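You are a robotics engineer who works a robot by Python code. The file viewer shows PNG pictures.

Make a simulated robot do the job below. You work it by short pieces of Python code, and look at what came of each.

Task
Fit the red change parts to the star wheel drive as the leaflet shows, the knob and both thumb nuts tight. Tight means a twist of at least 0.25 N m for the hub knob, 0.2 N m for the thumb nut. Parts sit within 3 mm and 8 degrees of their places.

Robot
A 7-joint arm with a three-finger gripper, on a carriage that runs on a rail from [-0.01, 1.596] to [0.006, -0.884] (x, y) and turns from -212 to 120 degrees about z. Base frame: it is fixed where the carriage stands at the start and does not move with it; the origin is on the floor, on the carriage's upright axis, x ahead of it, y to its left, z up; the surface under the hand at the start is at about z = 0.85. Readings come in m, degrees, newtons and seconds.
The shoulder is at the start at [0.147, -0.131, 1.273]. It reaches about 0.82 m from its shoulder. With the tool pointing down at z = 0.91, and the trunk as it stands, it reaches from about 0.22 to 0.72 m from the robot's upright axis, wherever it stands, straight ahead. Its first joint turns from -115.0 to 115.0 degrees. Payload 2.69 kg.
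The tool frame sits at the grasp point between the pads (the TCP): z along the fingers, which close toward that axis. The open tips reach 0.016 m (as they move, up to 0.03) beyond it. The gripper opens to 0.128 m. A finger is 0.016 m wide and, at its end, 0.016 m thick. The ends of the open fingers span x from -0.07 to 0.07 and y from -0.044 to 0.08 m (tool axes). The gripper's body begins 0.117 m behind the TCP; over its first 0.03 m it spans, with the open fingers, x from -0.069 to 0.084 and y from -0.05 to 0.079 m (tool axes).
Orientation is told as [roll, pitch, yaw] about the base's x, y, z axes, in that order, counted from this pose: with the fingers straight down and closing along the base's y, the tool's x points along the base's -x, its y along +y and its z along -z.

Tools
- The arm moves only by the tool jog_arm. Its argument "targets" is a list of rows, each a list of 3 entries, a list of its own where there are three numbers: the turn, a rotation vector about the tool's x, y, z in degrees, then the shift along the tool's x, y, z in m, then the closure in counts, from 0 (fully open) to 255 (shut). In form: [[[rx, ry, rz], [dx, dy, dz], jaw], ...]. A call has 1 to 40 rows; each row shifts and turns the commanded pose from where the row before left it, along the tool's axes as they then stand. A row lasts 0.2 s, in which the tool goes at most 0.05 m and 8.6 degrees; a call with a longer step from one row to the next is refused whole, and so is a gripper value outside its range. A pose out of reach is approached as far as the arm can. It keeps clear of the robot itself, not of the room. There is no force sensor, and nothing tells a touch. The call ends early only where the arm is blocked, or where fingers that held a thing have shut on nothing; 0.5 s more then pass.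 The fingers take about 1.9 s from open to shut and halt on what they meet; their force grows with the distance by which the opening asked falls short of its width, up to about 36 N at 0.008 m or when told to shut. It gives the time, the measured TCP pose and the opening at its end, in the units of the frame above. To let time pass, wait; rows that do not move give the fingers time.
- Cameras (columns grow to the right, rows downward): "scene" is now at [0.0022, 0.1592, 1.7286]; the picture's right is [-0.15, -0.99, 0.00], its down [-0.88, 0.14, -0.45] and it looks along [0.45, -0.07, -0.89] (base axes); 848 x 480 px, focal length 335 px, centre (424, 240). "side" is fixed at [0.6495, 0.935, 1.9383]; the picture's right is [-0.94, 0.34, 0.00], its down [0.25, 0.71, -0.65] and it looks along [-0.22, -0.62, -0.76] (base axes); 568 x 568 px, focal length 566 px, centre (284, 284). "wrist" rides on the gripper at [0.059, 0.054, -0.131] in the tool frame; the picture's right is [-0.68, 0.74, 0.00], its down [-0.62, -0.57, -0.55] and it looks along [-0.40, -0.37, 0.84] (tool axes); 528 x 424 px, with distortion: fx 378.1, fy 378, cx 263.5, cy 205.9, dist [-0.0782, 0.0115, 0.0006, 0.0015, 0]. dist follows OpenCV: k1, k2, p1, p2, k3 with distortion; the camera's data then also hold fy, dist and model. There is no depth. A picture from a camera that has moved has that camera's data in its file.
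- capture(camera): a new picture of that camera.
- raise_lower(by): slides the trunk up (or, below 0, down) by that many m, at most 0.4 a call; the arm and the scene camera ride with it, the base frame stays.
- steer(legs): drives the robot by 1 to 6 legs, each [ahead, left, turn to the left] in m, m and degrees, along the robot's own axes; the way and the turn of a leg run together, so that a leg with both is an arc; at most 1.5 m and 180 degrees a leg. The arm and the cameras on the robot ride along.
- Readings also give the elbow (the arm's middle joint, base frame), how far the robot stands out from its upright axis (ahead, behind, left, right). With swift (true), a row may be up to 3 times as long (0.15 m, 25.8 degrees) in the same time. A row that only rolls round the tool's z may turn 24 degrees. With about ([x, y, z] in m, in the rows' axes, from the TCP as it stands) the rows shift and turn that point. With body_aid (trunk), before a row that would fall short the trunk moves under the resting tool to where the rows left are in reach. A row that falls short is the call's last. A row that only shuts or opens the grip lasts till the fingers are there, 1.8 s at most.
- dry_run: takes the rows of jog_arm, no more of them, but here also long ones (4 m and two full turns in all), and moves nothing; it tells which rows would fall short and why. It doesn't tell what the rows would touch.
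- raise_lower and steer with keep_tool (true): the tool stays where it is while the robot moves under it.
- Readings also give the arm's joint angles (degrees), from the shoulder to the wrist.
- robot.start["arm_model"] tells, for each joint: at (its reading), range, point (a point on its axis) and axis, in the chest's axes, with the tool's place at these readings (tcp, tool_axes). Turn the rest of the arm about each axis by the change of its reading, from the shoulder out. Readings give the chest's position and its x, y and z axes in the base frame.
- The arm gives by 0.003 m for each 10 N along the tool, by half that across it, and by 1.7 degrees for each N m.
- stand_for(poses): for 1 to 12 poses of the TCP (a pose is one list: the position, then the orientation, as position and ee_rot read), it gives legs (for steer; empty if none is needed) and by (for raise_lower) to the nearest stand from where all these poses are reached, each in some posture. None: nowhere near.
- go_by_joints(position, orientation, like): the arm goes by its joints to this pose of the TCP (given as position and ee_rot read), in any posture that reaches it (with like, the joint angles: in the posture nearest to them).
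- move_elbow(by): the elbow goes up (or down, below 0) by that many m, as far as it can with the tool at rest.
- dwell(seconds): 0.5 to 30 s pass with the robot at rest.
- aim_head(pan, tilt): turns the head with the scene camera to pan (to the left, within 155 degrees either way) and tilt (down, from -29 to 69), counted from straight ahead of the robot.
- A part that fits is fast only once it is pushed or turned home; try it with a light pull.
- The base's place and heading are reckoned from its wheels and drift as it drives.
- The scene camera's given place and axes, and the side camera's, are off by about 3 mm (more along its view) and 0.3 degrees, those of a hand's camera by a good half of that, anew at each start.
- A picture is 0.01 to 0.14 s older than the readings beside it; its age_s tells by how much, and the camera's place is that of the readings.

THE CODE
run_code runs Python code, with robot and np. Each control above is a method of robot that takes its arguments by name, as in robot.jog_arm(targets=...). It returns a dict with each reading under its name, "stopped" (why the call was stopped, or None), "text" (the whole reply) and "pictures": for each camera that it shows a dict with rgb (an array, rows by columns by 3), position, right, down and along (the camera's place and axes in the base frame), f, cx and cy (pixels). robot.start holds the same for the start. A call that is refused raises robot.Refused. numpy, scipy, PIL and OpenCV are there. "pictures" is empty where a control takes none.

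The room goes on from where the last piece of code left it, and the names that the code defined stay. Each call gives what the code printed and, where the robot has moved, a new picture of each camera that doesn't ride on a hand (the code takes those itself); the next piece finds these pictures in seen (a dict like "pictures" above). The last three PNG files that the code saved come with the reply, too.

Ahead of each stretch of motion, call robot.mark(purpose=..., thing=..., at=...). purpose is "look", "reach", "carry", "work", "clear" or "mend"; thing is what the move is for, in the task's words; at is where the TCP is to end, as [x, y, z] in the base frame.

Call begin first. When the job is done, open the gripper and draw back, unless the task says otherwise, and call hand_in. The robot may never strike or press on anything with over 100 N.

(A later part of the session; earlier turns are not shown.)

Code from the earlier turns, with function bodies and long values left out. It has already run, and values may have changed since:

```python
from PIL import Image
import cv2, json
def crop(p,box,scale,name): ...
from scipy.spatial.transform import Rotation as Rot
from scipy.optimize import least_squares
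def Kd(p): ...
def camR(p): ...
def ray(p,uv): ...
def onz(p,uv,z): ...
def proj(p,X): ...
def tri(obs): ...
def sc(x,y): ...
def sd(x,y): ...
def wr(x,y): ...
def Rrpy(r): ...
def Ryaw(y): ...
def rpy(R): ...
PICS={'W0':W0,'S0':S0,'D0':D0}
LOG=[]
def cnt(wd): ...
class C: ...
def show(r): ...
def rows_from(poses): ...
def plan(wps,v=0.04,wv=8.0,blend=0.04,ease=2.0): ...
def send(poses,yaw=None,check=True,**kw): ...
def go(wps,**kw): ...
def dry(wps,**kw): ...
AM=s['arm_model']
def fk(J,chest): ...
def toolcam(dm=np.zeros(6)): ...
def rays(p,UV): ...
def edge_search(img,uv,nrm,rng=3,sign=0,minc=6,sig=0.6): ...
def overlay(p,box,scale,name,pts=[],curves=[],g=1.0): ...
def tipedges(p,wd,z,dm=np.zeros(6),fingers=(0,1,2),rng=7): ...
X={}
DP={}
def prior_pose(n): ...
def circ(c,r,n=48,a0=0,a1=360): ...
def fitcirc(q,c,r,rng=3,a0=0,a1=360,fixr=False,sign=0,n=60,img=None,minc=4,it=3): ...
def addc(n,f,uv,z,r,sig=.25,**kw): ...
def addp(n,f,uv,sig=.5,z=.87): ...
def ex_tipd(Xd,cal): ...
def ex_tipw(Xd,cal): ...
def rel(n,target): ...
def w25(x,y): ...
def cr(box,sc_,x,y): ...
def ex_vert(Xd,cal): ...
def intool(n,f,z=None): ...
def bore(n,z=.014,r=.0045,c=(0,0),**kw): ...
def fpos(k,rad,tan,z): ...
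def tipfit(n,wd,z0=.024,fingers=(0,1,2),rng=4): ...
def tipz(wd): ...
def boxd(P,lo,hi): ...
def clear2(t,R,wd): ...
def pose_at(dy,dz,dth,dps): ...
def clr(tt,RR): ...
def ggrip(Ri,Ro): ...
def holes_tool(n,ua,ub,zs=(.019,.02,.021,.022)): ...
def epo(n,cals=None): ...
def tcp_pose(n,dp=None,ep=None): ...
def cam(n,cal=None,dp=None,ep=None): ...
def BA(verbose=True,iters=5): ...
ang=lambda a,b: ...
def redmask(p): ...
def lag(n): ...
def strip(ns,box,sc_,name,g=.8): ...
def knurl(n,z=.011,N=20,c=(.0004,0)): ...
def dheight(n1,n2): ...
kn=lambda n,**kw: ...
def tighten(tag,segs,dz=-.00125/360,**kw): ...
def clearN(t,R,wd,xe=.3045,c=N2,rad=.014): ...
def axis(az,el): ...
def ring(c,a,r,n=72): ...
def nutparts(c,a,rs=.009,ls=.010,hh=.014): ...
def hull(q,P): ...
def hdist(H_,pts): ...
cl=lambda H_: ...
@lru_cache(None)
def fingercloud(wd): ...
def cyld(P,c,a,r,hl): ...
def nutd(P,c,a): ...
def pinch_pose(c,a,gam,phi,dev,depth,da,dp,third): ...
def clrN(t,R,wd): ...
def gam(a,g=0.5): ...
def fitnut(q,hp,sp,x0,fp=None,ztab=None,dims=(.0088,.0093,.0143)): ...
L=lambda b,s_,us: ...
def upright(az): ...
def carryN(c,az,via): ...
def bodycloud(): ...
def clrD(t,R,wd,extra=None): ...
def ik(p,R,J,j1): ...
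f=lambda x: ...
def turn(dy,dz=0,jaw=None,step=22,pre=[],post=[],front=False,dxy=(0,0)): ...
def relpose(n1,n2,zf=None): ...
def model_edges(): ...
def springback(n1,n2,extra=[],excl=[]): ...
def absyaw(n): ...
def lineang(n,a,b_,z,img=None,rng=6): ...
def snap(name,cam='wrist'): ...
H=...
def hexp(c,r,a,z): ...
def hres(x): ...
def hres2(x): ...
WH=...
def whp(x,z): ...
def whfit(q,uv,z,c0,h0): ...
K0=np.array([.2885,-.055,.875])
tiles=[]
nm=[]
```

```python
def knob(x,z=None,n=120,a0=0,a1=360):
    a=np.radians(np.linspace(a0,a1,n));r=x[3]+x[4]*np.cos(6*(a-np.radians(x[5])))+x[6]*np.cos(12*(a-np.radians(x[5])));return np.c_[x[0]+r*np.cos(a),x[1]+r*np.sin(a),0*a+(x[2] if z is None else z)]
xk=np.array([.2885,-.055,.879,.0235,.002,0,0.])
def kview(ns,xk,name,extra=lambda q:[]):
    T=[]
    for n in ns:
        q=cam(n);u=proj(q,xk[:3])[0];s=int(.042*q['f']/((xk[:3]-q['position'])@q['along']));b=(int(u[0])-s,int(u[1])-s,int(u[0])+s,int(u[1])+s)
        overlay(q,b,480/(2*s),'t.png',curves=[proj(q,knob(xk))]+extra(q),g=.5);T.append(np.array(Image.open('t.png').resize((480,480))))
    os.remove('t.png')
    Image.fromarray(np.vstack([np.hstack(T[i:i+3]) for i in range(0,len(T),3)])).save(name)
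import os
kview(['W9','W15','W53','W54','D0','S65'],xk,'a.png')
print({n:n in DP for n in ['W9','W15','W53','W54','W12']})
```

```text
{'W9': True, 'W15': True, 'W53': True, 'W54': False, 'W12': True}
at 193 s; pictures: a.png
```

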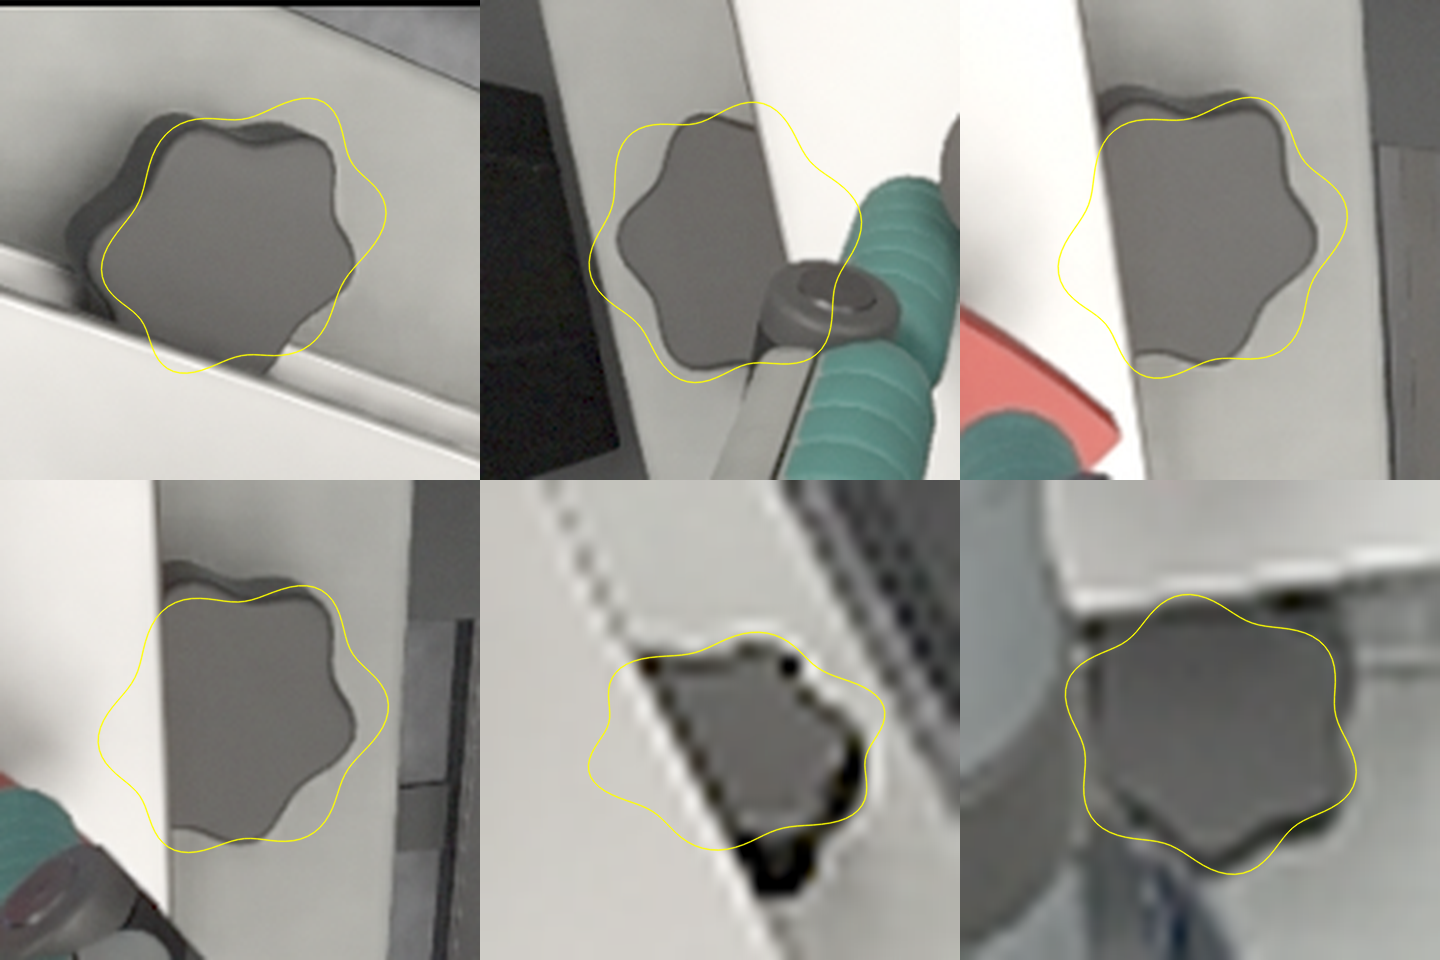

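```python
def kpx(n,xk0,pts,ox=0,oy=0):
    q=cam(n);u=proj(q,xk0[:3])[0];s=int(.042*q['f']/((xk0[:3]-q['position'])@q['along']));b=(int(u[0])-s,int(u[1])-s);return L(b,480/(2*s),[(x-ox,y-oy) for x,y in pts])
KP={'W9':kpx('W9',xk,[(195,133),(250,146),(300,140),(328,150),(334,210),(353,268),(340,295),(300,325),(275,365),(90,262),(110,310),(140,200),(110,228),(168,150)]),
'W15':kpx('W15',xk,[(705,115),(750,128),(680,130),(660,180),(618,238),(630,270),(655,305),(672,355),(695,369),(745,360)],480),
'W53':kpx('W53',xk,[(1135,105),(1195,115),(1255,110),(1280,135),(1287,185),(1317,240),(1300,272),(1265,300),(1240,350),(1215,364),(1160,352)],960)}
def kres(x):
    o=[]
    for n,uv in KP.items():
        P=proj(cam(n),knob(x,n=1500));d=np.linalg.norm(P[None]-uv[:,None],axis=2);i=d.argmin(1);t=P[(i+1)%1499]-P[i];t/=np.linalg.norm(t,axis=1)[:,None];o+=list(t[:,0]*(uv-P[i])[:,1]-t[:,1]*(uv-P[i])[:,0])
    return np.array(o)
z=min((least_squares(kres,[.2915,-.055,.879,.022,.002,a,0],x_scale=[1e-3]*5+[1,1e-3]) for a in(-10,10)),key=lambda z:z.cost);xk=z.x;print(xk,z.fun.std(),np.sqrt(np.diag(np.linalg.inv(z.jac.T@z.jac)))*.5)
kview(['W9','W15','W53','W54','D0','S65'],xk,'a.png',extra=lambda q:[proj(q,knob(xk,xk[2]-.012)),proj(q,circ([xk[0],xk[1],.851],.011))])
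```

```text
[  0.2932  -0.0565   0.8786   0.0227   0.0021 -15.0556  -0.    ] 0.46946286041896085 [0.0001 0.0001 0.0003 0.0001 0.0001 0.5172 0.0001]
at 193 s; pictures: a.png
```

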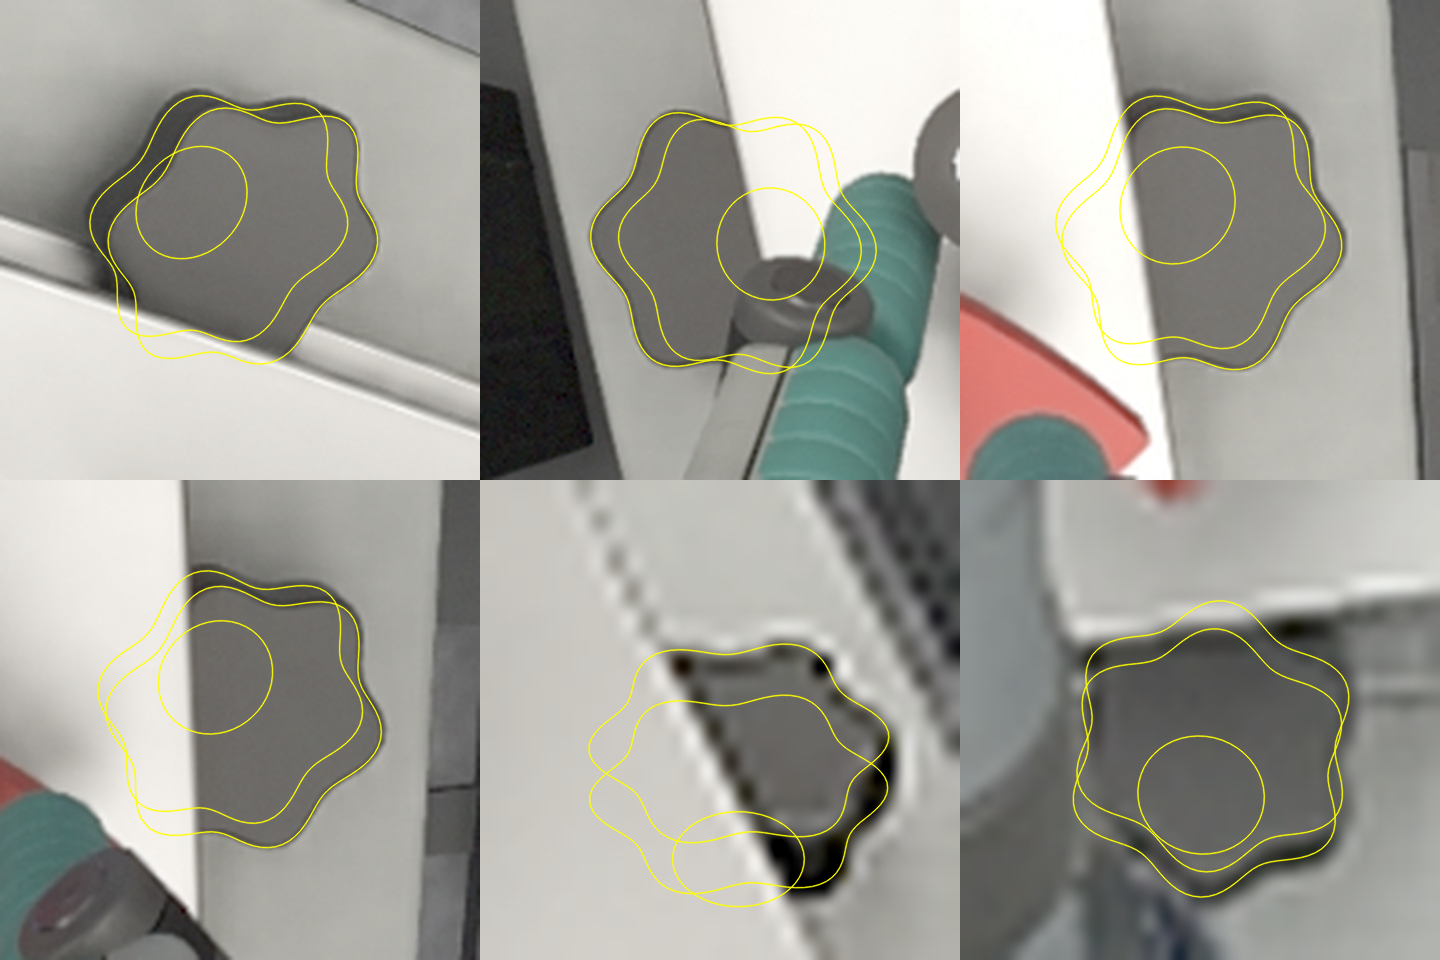

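```python
X['knob']=xk[:3].copy()
print(robot.start['arm_model'])
print(LOG[-1][0]['text'])
P=[[.4535,.2918,.894,0,0,-90],[.4304,.5511,.894,0,0,-80],[.43,.038,1.08,0,0,-100],[.6008,-.2576,.883,0,0,-100],[.262,-.055,.898,0,0,-40]]
for i in (2,3,4,5): print(robot.stand_for(poses=P[:i])['text'])
for l in LOG:
    if l[0]['position'][0]<.3: print(l[0]['clock'],l[0]['position'],l[0]['ee_rot'],l[0]['joint angles'],l[0]['chest position'])
```

```text
{'at': [56.44, 3.15, -4.49, 115.06, -23.59, 82.25, -83.18], 'range': [[-112.0, 112.0], [-135.0, 135.0], [-18.0, 155.0], [2.0, 147.0], [-164.0, 164.0], [-164.0, 164.0], [-172.0, 172.0]], 'point': [[0.06, 0.0, -0.1], [0.1468, -0.1308, -0.02], [0.1468, -0.1308, 0.0], [0.1531, -0.1416, 0.2891], [0.1947, -0.2125, 0.2957], [0.2698, -0.3405, 0.2401], [0.2699, -0.3405, 0.1701]], 'axis': [[0.0, 0.0, -1.0], [0.0, 0.0, -1.0], [0.8624, 0.5062, 0.0], [0.8624, 0.5062, 0.0], [0.474, -0.8075, -0.3513], [0.8598, 0.1028, -0.5001], [0.0001, -0.0001, -1.0]], 'slides': [False, False, False, False, False, False, False], 'tcp': [0.2699, -0.3405, -0.0399], 'tool_axes': [[-1.0, 0.0, 0.0], [0.0, 1.0, -0.0001], [0.0001, -0.0001, -1.0]]}
clock: 192.8
position: [0.4304, 0.0394, 0.9517]
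ee_rot: [-0.1, 0.0, -99.9]
gripper_width: 0.0385
joint angles: [-70.9, 72.8, 29.8, 120.6, -8.7, 34.2, 89.2]
elbow: [0.2862, 0.0418, 1.4151]
joints allow a turn about the tool's z of: [80.0, -280.0]
trunk travel left (down, up): [-0.801, 0.189]
robot x, y, heading: [-0.0003, -0.0975, -0.1]
stands out: [0.518, 0.218, 1.905, 0.996]
chest position: [-0.0004, -0.0986, 1.1847]
chest axes: [[1.0, 0.0001, 0.0006], [-0.0001, 1.0, 0.0003], [-0.0006, -0.0003, 1.0]]
head pan, tilt: [-8.7, 63.2]
legs: [[-0.0018, 0.2298, 0.0]]
by: 0.0
legs: [[-0.0018, 0.2298, 0.0]]
by: 0.1
legs: None
by: None
legs: None
by: None
1.9 [0.2689, -0.3412, 1.144] [0.0, 0.1, 0.1] [56.4, 3.2, -4.5, 115.1, -23.6, 82.2, -83.2] [-0.0006, -0.0008, 1.1819]
4.1 [0.2657, -0.3243, 0.9339] [0.1, 0.1, -30.0] [47.1, 17.6, 23.2, 143.8, -3.9, 15.1, -38.4] [-0.0008, -0.0009, 1.1819]
6.6 [0.2642, -0.3203, 0.8938] [0.1, 0.1, -30.0] [46.0, 19.4, 32.9, 144.9, -1.0, 2.7, -35.7] [-0.0005, -0.0008, 1.1819]
110.0 [0.2823, 0.0768, 0.939] [-0.1, -0.1, 90.0] [31.8, -103.1, 26.0, 133.5, -6.1, 23.6, -24.5] [0.001, -0.0989, 1.1832]
112.7 [0.269, 0.0769, 0.8957] [-0.1, 0.0, 90.5] [33.1, -106.7, 34.8, 134.3, -3.7, 12.6, -19.6] [0.001, -0.0989, 1.1832]
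114.2 [0.2677, 0.0791, 0.8958] [0.0, 0.1, 85.6] [33.1, -107.1, 35.2, 133.5, -3.6, 13.3, -14.6] [0.0012, -0.0987, 1.1832]
116.3 [0.2653, 0.0974, 0.9035] [-11.5, 14.4, 114.9] [22.8, -116.8, 38.1, 127.6, -43.7, 32.8, 2.4] [0.0011, -0.0989, 1.1833]
118.5 [0.2674, 0.0957, 0.8889] [-11.5, 14.4, 114.9] [24.5, -117.5, 41.3, 126.5, -46.2, 30.7, 5.3] [0.0011, -0.0989, 1.1833]
at 193 s; pictures: scene, side
```

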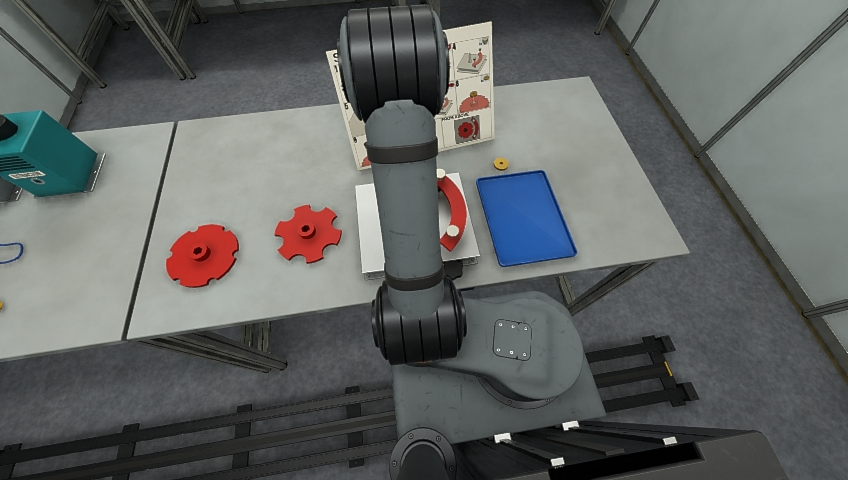

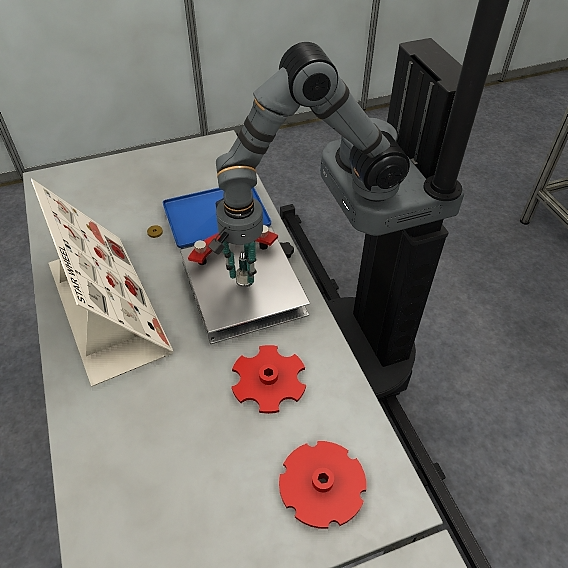

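```python
LO,HI=np.array(AM['range']).T
def ikall(p,R,cy,cz=1.1845):
    ch_=np.array([0,cy,cz]);out=[]
    for j1 in range(-110,111,10):
        sh=np.array([.06+.157*np.cos(np.radians(j1)),cy-.157*np.sin(np.radians(j1))]);b=-np.degrees(np.arctan2(p[1]-sh[1],p[0]-sh[0]))
        J=np.array([j1,(b-j1+180)%360-180,40,100,-5,30,0.]);J[6]=(-b-rpy(R)[2]-10+180)%360-180
        def f(x):
            t,Rr=fk(np.r_[j1,x],ch_);return np.r_[(t-p)*1e3,Rot.from_matrix(Rr@R.T).as_rotvec(degrees=True)*5]
        z=least_squares(f,J[1:],max_nfev=25);J=np.r_[j1,z.x]
        if z.cost<.01 and (J>LO).all() and (J<HI).all(): out.append(J.round(0))
    return out
for nm_,p,y in(('wheel2',[.4304,.5511,.894],-80),('washer',[.6008,-.2576,.882],-100),('knob',[.256,-.054,.899],-40)):
    for cy in(.04,.08,.12):
        o=ikall(np.array(p),Ryaw(y),cy);print(nm_,cy,[int(j[0]) for j in o],max(o,key=lambda j:min(j[3],147-j[3],135-abs(j[1]))) if o else None)
```

```text
wheel2 0.04 [-90, -80, -70, -60, -50, -40, -30, -20] [-60.   8.  62.  66. -16.  61. 116.]
wheel2 0.08 [-100, -90, -80, -70, -60, -50, -40, -30, -20, -10, 0] [-30. -29.  58.  75. -15.  55. 125.]
wheel2 0.12 [-110, -100, -90, -80, -70, -60, -50, -40, -30, -20, -10, 0, 10] [-90.  53.  59.  73. -15.  56. 102.]
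washer 0.04 [-10, 0, 10, 20, 30, 40, 50, 60, 70] [ 30.  -2.  60.  73. -14.  54.  57.]
washer 0.08 [0, 10, 20, 30, 40, 50, 60, 70] [ 30.   3.  65.  63. -17.  61.  51.]
washer 0.12 [10, 20, 30, 40, 50, 60] [ 30.   6.  71.  48. -20.  71.  44.]
knob 0.04 [-70, -60, -50, 100, 110] [-60. 123.  34. 138.  -3.  10. -25.]
knob 0.08 [-70, -60, -50, -40, 100, 110] [-50. 119.  35. 134.  -3.  13. -33.]
knob 0.12 [-60, -50, -40, -30, -20, 100, 110] [-40. 115.  36. 131.  -4.  16. -39.]
at 193 s; pictures: none, as the robot has not moved
```

```python
q=cam('W65');H['W65']=[(L((130,60),4,[(413,722),(487,641),(619,654),(664,757)]),1),(L((130,60),4,[(432,752),(495,686),(604,696)]),2)]
z=least_squares(hres2,[.0108,.0086,61,.9107,.981,.985]+[.4294,.0383]*4,x_scale=[1e-3]*2+[1]+[1e-3]*11);print(z.x,z.fun.std());HEX=z.x[:6].copy()
print(np.sqrt(np.diag(np.linalg.inv(z.jac.T@z.jac))))
J=cnt(.062);p0=C.p.copy();g1=np.array([.4535+.0025,.2918+.001,.8935])
robot.mark(purpose='clear',thing='white collar',at=[float(p0[0]),float(p0[1]),1.03])
send([(p0,C.R,J)])
ps,y=plan([([p0[0],p0[1],1.075],-100,J),([g1[0],g1[1],1.0],-88.5,J),(g1,-88.5,J)],blend=[.045,.06])
k=next(i for i,p in enumerate(ps) if p[0][2]>1.03)
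print(len(ps),k,[ (p[0]-p0).round(3) for p in ps[:k+3]])
robot.mark(purpose='reach',thing='red star wheel with deep pockets',at=g1.tolist())
send(ps,y)
snap('W66');lag('W66');q=cam('W66');overlay(q,(0,0,528,424),2,'a.png',pts=[proj(q,whp([.4535,.2918,.085,12.1,14.4],.861))],curves=[proj(q,circ([.4535,.2918,.879],.02)),proj(q,hexp([.4535,.2918],.0113,12.1,.879))])
```

```text
[ 0.0108  0.0086 60.2377  0.9121  0.9829  0.986   0.429   0.0381  0.4289  0.0383  0.4308  0.036   0.4289  0.0386] 1.0769528660694307
[0.0001 0.0001 0.1813 0.0007 0.0004 0.0004 0.0002 0.0001 0.0003 0.     0.0002 0.0006 0.0003 0.0002]
t 193.6 stop None pos [0.4306, 0.0389, 0.9483] rot [-0.1, 0.0, -99.9] w 0.0623 J [-71.0, 73.0, 30.2, 120.8, -8.5, 33.5, 89.4] chest 1.1844
   cmd [0.4318 0.0386 0.9488] [   0.    0. -100.] 131
14 3 [array([0.   , 0.   , 0.008]), array([0.   , 0.   , 0.032]), array([0.   , 0.   , 0.071]), array([0.001, 0.008, 0.109]), array([0.004, 0.045, 0.113]), array([0.008, 0.083, 0.102])]
t 196.9 stop None pos [0.4543, 0.2944, 0.8945] rot [0.0, 0.1, -88.5] w 0.0623 J [-77.3, 43.7, 53.4, 85.5, -12.4, 47.9, 109.5] chest 1.183
   cmd [0.456  0.2928 0.8935] [  0.    0.  -88.5] 131
W66 tcp [0.4538 0.2925 0.8951] off mm [-2.2 -0.3  1.6] lag [0.06 0.06 0.01]
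at 197 s; pictures: scene, side, a.png
```

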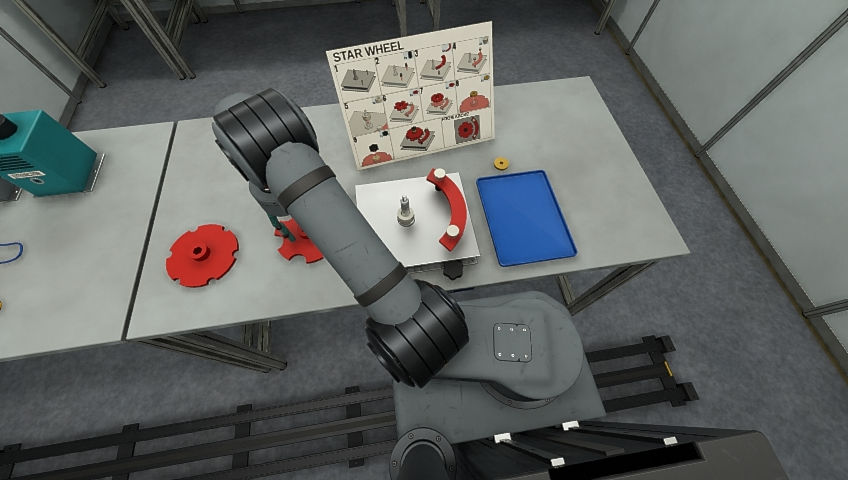

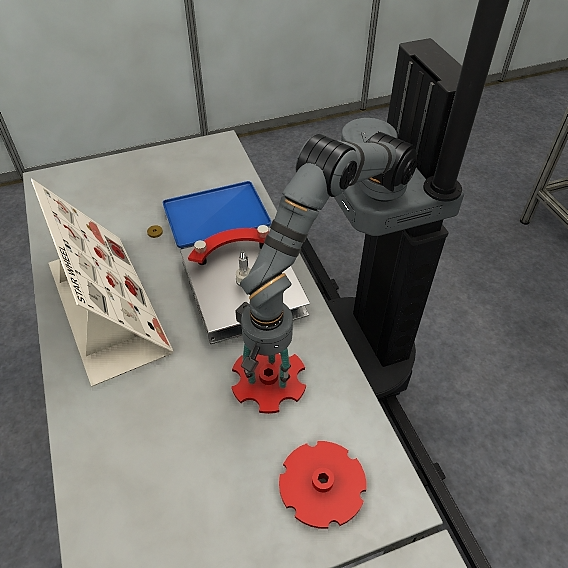

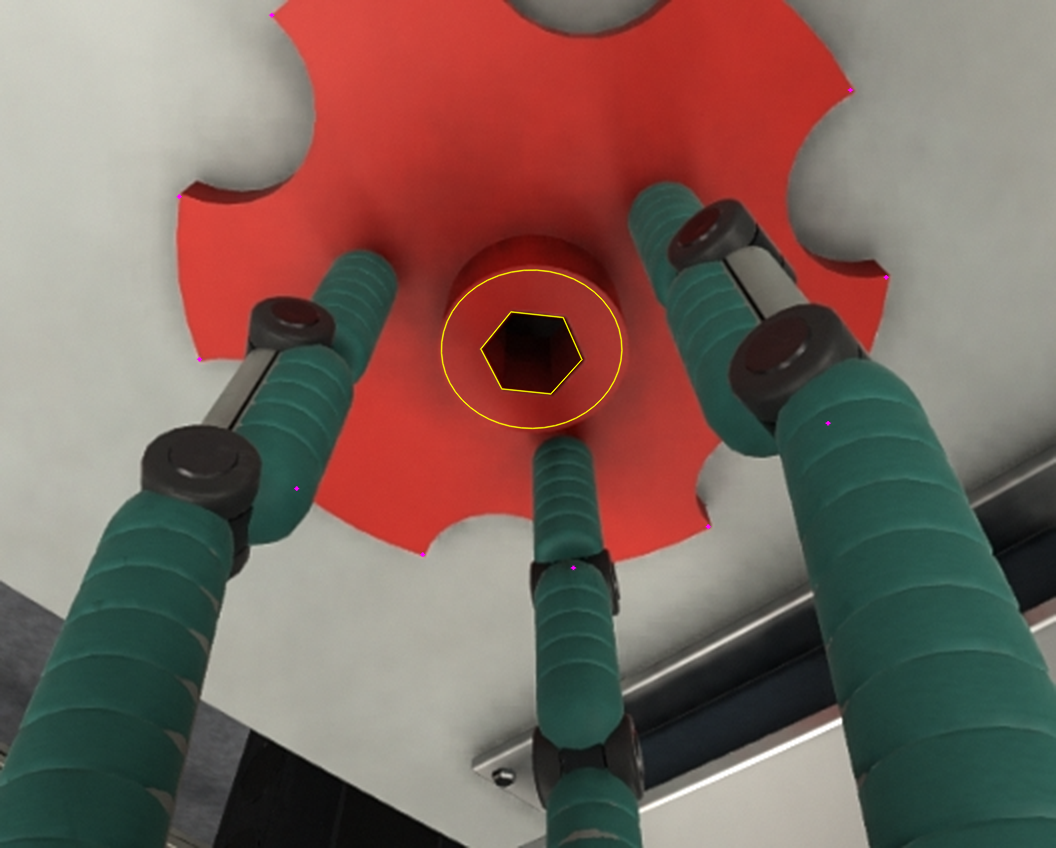

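```python
send([(C.p,C.R,189)])
a=np.array([.4315,.0385,1.06])
robot.mark(purpose='carry',thing='red star wheel with deep pockets',at=[.4315,.0385,.976])
go([([C.p[0],C.p[1],1.075],-92,189),([a[0],a[1],1.08],-100.3,189),(a,-100.3,189)],v=.035,blend=[.09,.02])
snap('W67');lag('W67');q=cam('W67');overlay(q,(0,0,528,424),2,'a.png',pts=[proj(q,X[k]) for k in ['c near left','c near right','c far right']])
```

```text
t 198.0 stop None pos [0.4542, 0.294, 0.8944] rot [0.0, 0.1, -88.5] w 0.0403 J [-77.4, 43.8, 53.3, 85.6, -12.4, 47.8, 109.5] chest 1.1829
   cmd [0.456  0.2928 0.8935] [  0.    0.  -88.5] 189
t 201.3 stop None pos [0.4304, 0.0395, 1.0619] rot [0.1, -0.1, -100.1] w 0.0403 J [-64.4, 64.9, 12.0, 115.8, -16.5, 60.8, 83.4] chest 1.1827
   cmd [0.4315 0.0385 1.06  ] [   0.     0.  -100.3] 189
W67 tcp [0.4291 0.0386 1.0625] off mm [-2.4  0.1  2.5] lag [-0.08 -0.14  0.17]
at 201 s; pictures: scene, side, a.png
```

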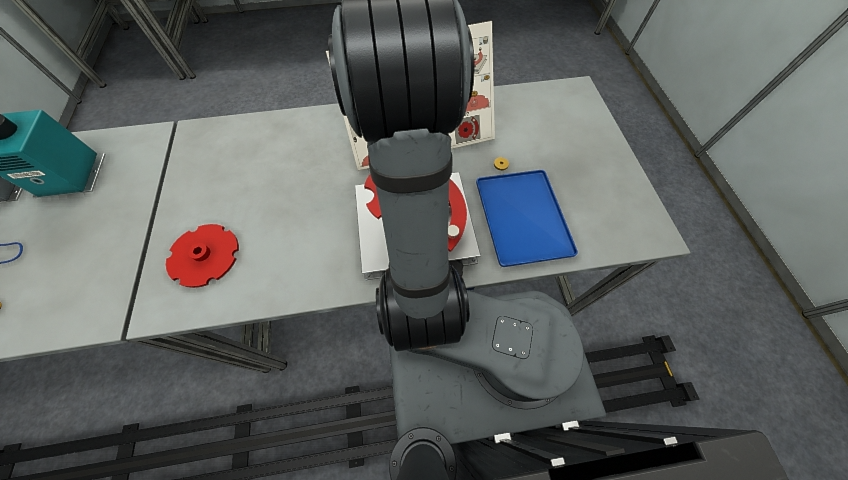

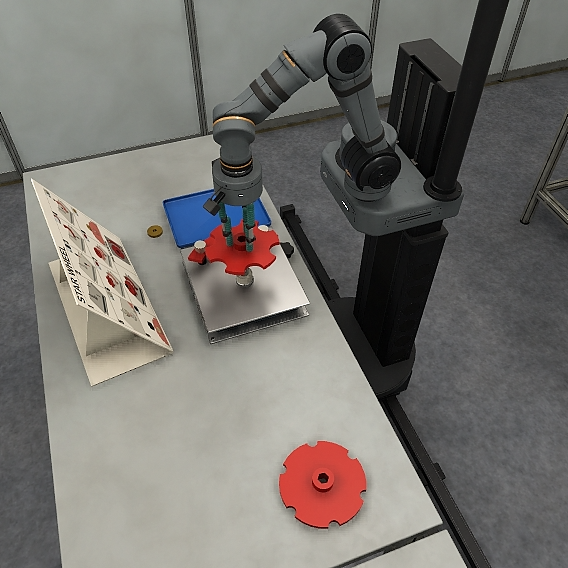

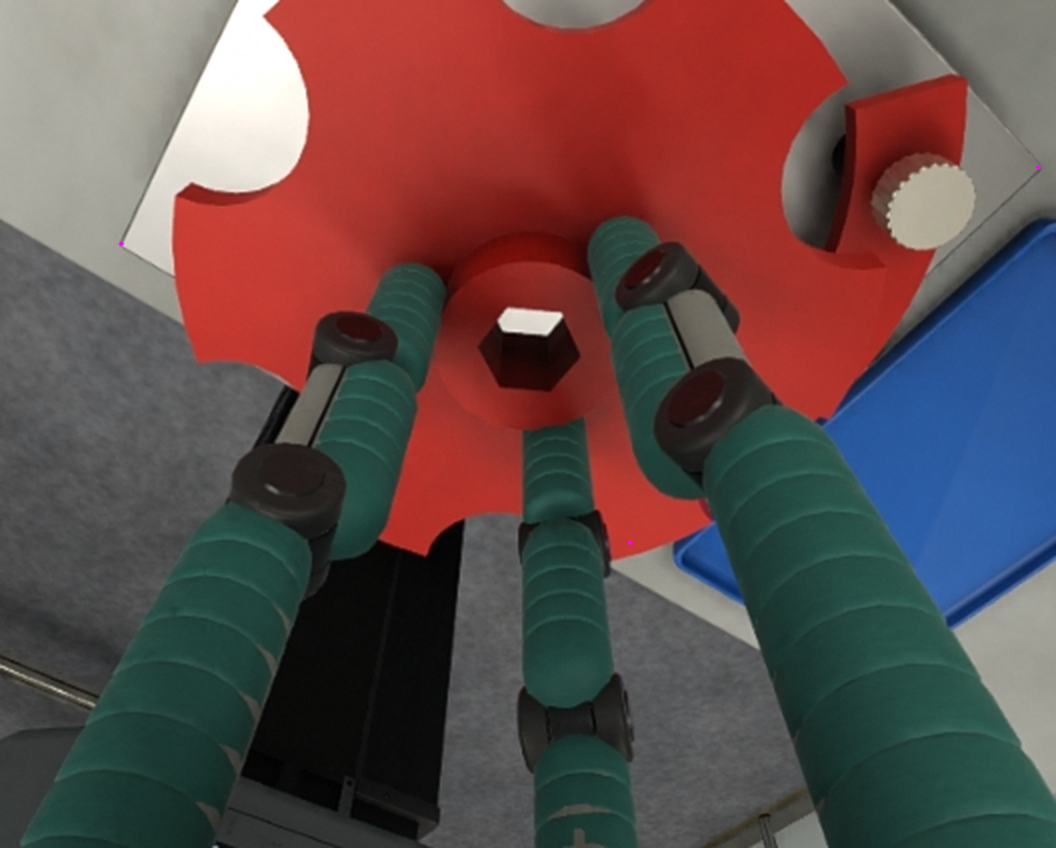

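```python
def zoomtiles(n,pts,name,s=8,sc=14,g=.8,cols=5):
    T=[]
    for u in pts:
        im=Image.fromarray(gam(PICS[n]['rgb'],g)).transform((2*s*sc,)*2,Image.EXTENT,(u[0]+.5-s,u[1]+.5-s,u[0]+.5+s,u[1]+.5+s),Image.BICUBIC);im=np.array(im);cv2.circle(im,(s*sc,s*sc),2,(255,255,0),-1);im[0]=255;im[:,0]=255;T.append(im)
    while len(T)%cols:T.append(T[0]*0)
    Image.fromarray(np.vstack([np.hstack(T[i:i+cols]) for i in range(0,len(T),cols)])).save(name)
def wheelfit(n,rim,hx,h0):
    q=cam(n);t,R=tcp_pose(n)
    def mod(x):
        Rw=Rot.from_rotvec([x[3],x[4],0],degrees=True).as_matrix()
        return whp([0,0,.085,x[5],x[6]],.010)@Rw.T+x[:3],hexp([0,0],x[7],x[5]+x[9],x[8])@Rw.T+x[:3]
    def f(x):
        o=[]
        for M,uv in zip(mod(x),(rim,hx)):
            d=proj(q,M)[None]-uv[:,None];o+=list(d[np.arange(len(uv)),np.linalg.norm(d,axis=2).argmin(1)].ravel())
        return np.r_[o,(x[8]-.028)/.002*.4]
    b=min((least_squares(f,[t[0],t[1],t[2]-.044,0,0,a,h0,.0113,.028,0],x_scale=[1e-3]*3+[1]*4+[1e-3]*2+[1]) for a in(-20,0,20)),key=lambda z:z.cost)
    print(n,'wheel bottom',b.x[:3],'tilt',b.x[3:5].round(2),'ang',b.x[5].round(2),'half',b.x[6].round(2),'hex r,h,dang',b.x[7:],'res',b.fun.std().round(2),'from tcp mm',((b.x[:3]-t)*1e3).round(2))
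    return b.x
rim=np.array([wr(*u) for u in[(264,16),(175,196),(196,360),(427,556),(847,83),(886,266)]]);hx=np.array([wr(*u) for u in[(509,307),(562,313),(580,354),(549,391),(499,387),(478,346)]]);dk=np.array([wr(122,244),wr(1040,168)])
zoomtiles('W67',np.vstack([rim,hx,dk]),'a.png');xw=wheelfit('W67',rim,hx,14.4)
```

```text
W67 wheel bottom [0.4292 0.0389 1.0186] tilt [-0.2   0.26] ang -28.82 half 15.29 hex r,h,dang [ 0.0114  0.0281 29.5468] res 0.47 from tcp mm [  0.13   0.31 -43.91]
at 201 s; pictures: a.png
```

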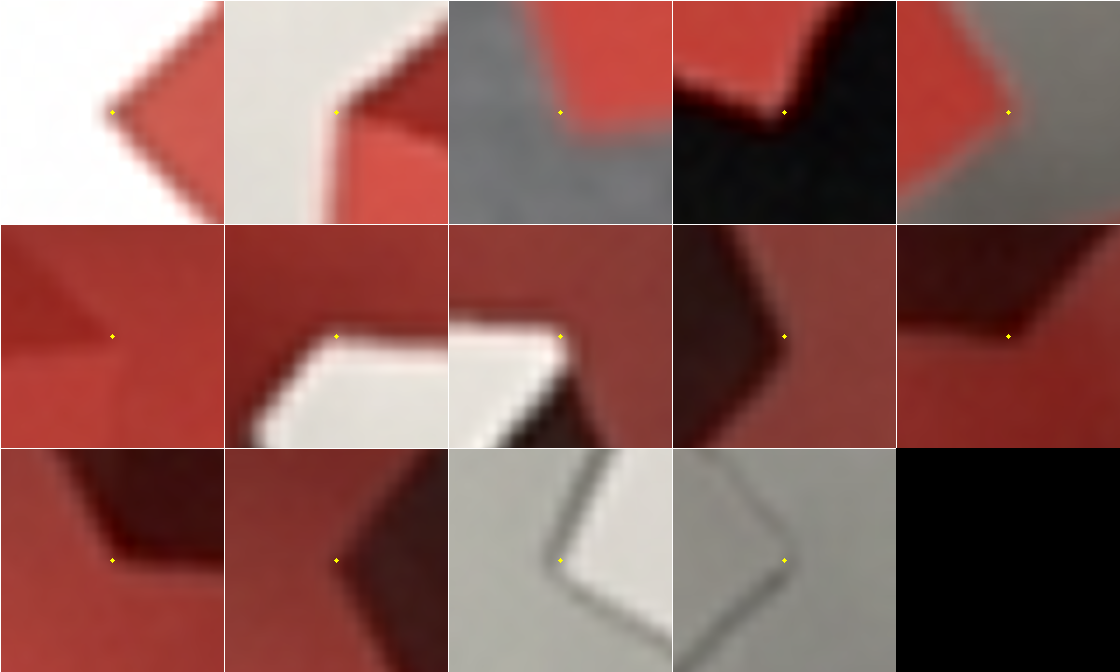

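```python
rim+=np.array([(-8,2),(0,8),(10,28),(-3,20),(14,0),(12,8)])/14;hx+=np.array([(-15,-6),(5,-16),(3,12),(8,8),(0,0),(0,2)])/14;dk+=np.array([(-8,5),(12,3)])/14
addp('W67','c near left',dk[0]);addp('W67','c far right',dk[1]);BA(['shaft base','shaft top'])
xw=wheelfit('W67',rim,hx,14.4)
ang=(xw[5]+(30 if abs(xw[9])>15 else 0)+30)%60-30;print('angle',ang)
S=(X['shaft top'][:2]+X['shaft base'][:2])/2
a=C.p+np.r_[S-xw[:2],.9895-xw[2]];y=C.yaw+.4-ang;print(a-C.p,y)
assert np.linalg.norm((a-C.p)[:2])<.003 and abs(y-C.yaw)<3
go([(a,y,189)],v=.02)
snap('W68');lag('W68');q=cam('W68');overlay(q,(0,0,528,424),2,'a.png',pts=[proj(q,X[k]) for k in ['c near left','c near right','c far right']]);overlay(q,(225,135,305,205),10,'b.png',curves=[proj(q,circ(X['shaft top'],.004)),proj(q,hexp(S,.0086,.4,.986))],g=.7)
```

```text
chi2 128.9 n 173
W [1.12 0.39 0.21] [ 0.162 -0.215 -0.018] sd [0.21 0.21 0.34]
E1 [-0.48 -0.65 -0.  ] [0.    0.    0.019] sd [0.32 0.52 0.1 ]
shaft base       [0.4292 0.0382 0.9109] [0.36 0.34 0.86] 4 {}
shaft top        [0.4293 0.0382 1.0033] [0.36 0.34 0.49] 5 {}
W67 wheel bottom [0.4289 0.039  1.0187] tilt [-0.59  0.41] ang -28.67 half 15.23 hex r,h,dang [ 0.0116  0.0274 29.8415] res 0.31 from tcp mm [  0.13   0.18 -43.04]
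angle 1.3276606386491885
[ 0.0003 -0.0008 -0.0292] -101.22766063864918
t 202.4 stop None pos [0.4315, 0.0396, 1.0323] rot [0.0, 0.0, -101.1] w 0.0403 J [-65.2, 66.2, 15.9, 118.5, -14.1, 53.1, 86.1] chest 1.1827
   cmd [0.4318 0.0377 1.0308] [   0.      0.   -101.23] 189
W68 tcp [0.4297 0.0388 1.0327] off mm [-2.1  1.1  1.9] lag [-0.02 -0.04  0.18]
at 202 s; pictures: scene, side, a.png, b.png
```

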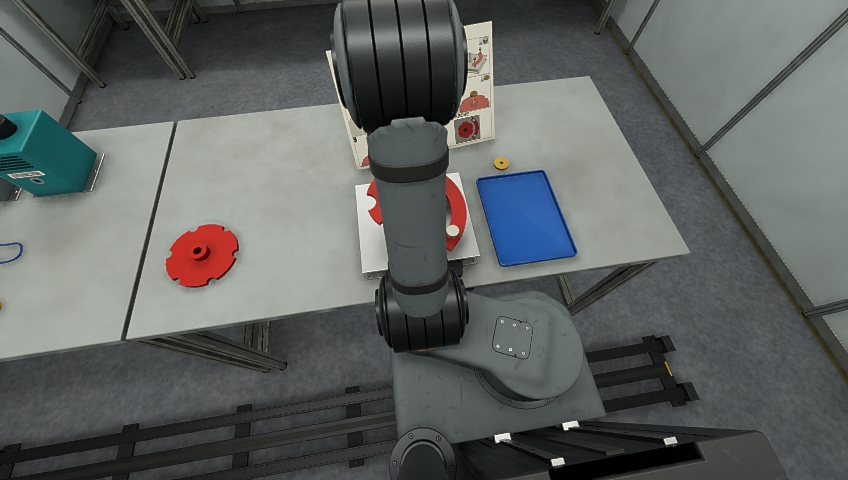

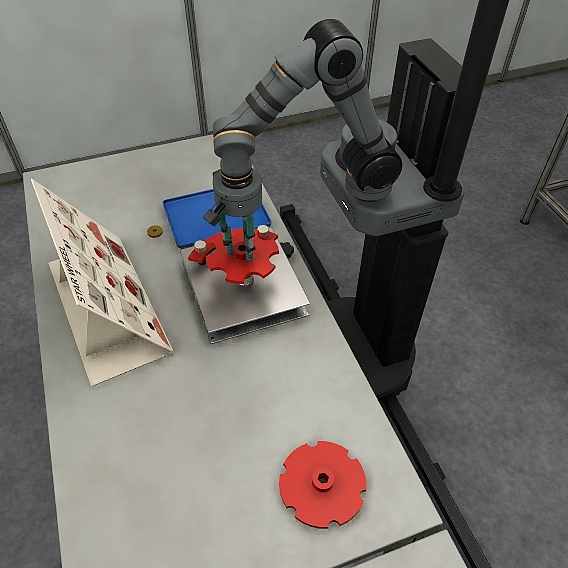

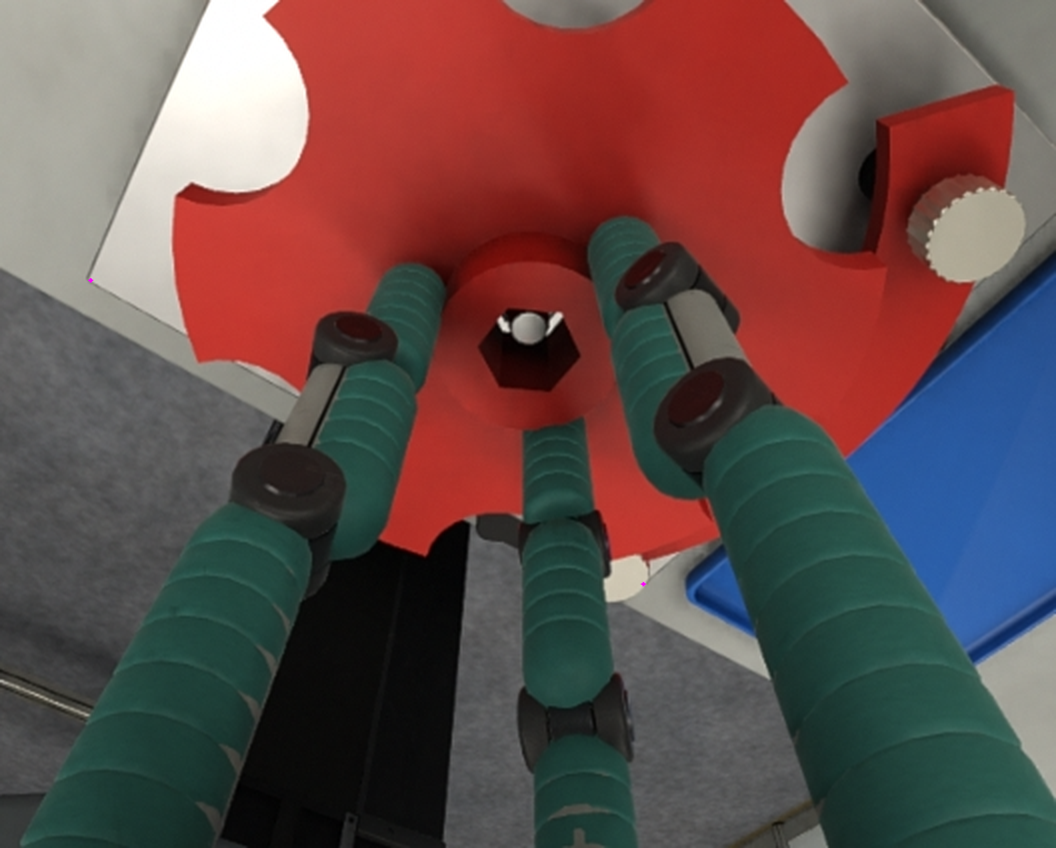

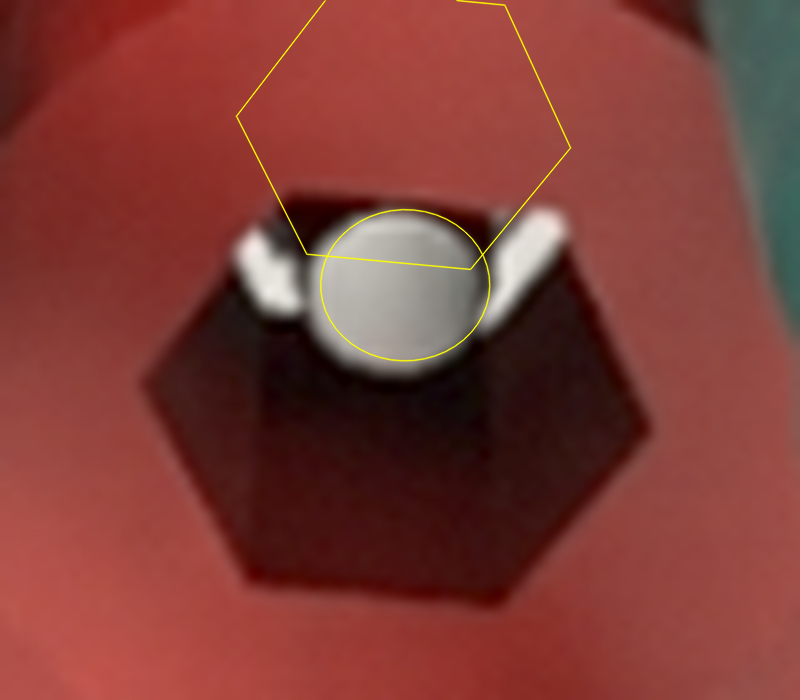

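```python
addp('W68','shaft top',cr((225,135),10,395,295),sig=.3);addp('W68','c near left',wr(87,281),sig=.7);BA(['shaft top'])
t,R=tcp_pose('W68');t7,R7=tcp_pose('W67');wb=t+R@R7.T@(xw[:3]-t7);d=X['shaft top'][:2]-wb[:2];print(wb,d)
assert np.linalg.norm(d)<.002
def slide(d,zs):
    p=C.p.copy();return send([(p+np.r_[d,z],C.R,C.jaw) for z in zs])
h=.931-wb[2]
slide(d,[-.002,-.005,-.009,-.014,-.022,-.033,-.044,h+.006,h+.002,h])
snap('W69');lag('W69');q=cam('W69');overlay(q,(0,0,528,424),2,'a.png',curves=[proj(q,circ(X['shaft top'],.004)),proj(q,circ(np.r_[S,.960],.021))])
```

```text
chi2 132.6 n 177
W [1.14 0.4  0.24] [ 0.162 -0.226 -0.023] sd [0.2  0.2  0.34]
E1 [-0.44 -0.65 -0.01] [0.    0.    0.019] sd [0.31 0.52 0.1 ]
shaft top        [0.4292 0.0382 1.0034] [0.35 0.33 0.47] 6 {}
[0.4302 0.0386 0.9892] [-0.001  -0.0004]
t 204.6 stop None pos [0.4299, 0.0372, 0.9739] rot [0.0, 0.1, -101.0] w 0.0403 J [-67.0, 68.6, 24.3, 122.6, -9.7, 38.3, 89.5] chest 1.1828
   cmd [0.4308 0.0373 0.9726] [   0.      0.   -101.23] 189
W69 tcp [0.4286 0.0373 0.9746] off mm [-2.2 -0.   2. ] lag [ 0.08 -0.05  0.21]
at 205 s; pictures: scene, side, a.png
```

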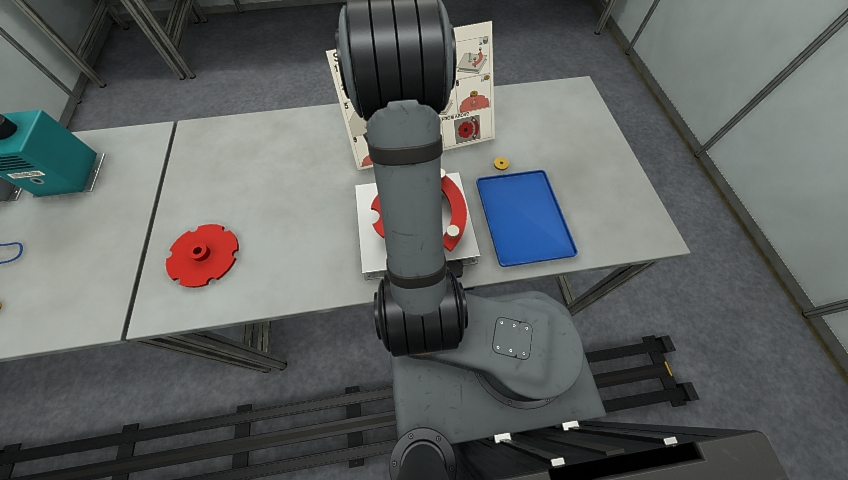

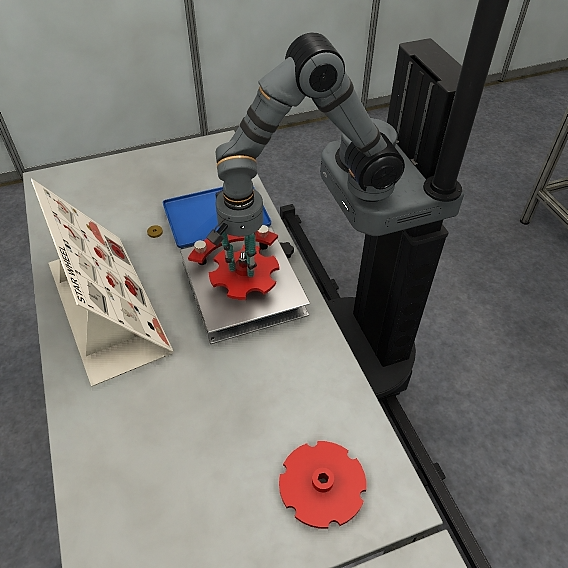

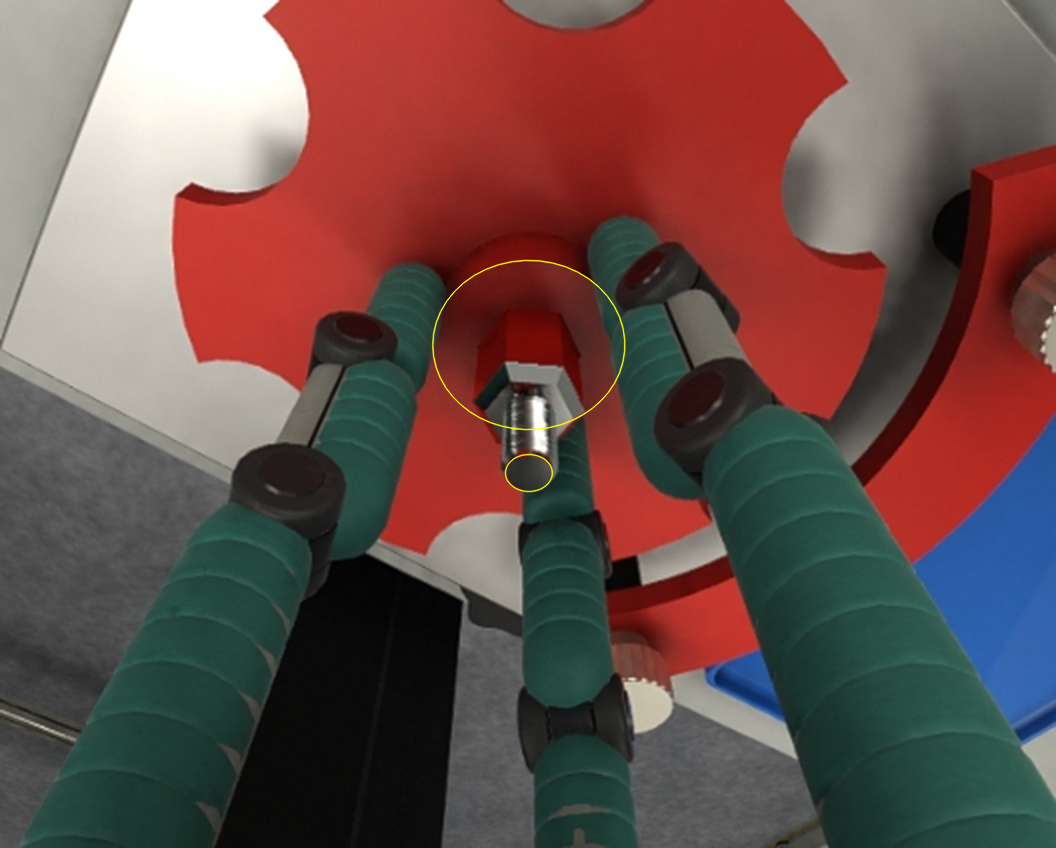

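```python
J=cnt(.062);p0=C.p.copy()
robot.mark(purpose='clear',thing='red star wheel with deep pockets',at=[float(p0[0]),float(p0[1]),1.055])
ps,y=plan([([p0[0],p0[1],1.055],-92,J)])
r0=send([(p0,C.R,J)]+ps,y);snap('W70')
robot.mark(purpose='reach',thing='red star wheel with small pockets',at=[.4304,.5511,.8945])
r1=robot.steer(legs=[[0,.19,0]]);print(r1['text']);C.ep=2
print(r0['robot x, y, heading'],np.array(r1['position'])-r0['position'],np.array(r1['chest position'])-r0['chest position'])
snap('W71');snap('S71','scene');snap('D71','side')
overlay(cam('W70'),(0,0,528,424),2,'a.png');overlay(cam('W71'),(0,0,528,424),2,'b.png')
```

```text
t 206.7 stop None pos [0.4294, 0.0374, 1.0548] rot [0.1, 0.2, -91.9] w 0.062 J [-62.2, 63.0, 11.8, 117.9, -15.4, 58.6, 75.3] chest 1.1827
   cmd [0.4308 0.0373 1.055 ] [  0.   0. -92.] 131
clock: 208.6
position: [0.4276, 0.2293, 1.0546]
ee_rot: [0.0, 0.1, -92.0]
gripper_width: 0.062
joint angles: [-62.2, 63.0, 11.9, 117.9, -15.4, 58.6, 75.4]
elbow: [0.2248, 0.23, 1.4575]
trunk travel left (down, up): [-0.8, 0.19]
robot x, y, heading: [-0.0015, 0.0899, -0.3]
stands out: [0.509, 0.219, 1.713, 1.188]
chest position: [-0.0006, 0.0945, 1.1838]
chest axes: [[1.0, 0.0001, -0.0001], [-0.0001, 1.0, -0.0007], [0.0001, 0.0007, 1.0]]
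head pan, tilt: [-8.7, 63.2]
[-0.0003, -0.0975, -0.1] [-0.0018  0.1919 -0.0002] [-0.0011  0.1944  0.0011]
at 209 s; pictures: scene, side, a.png, b.png
```

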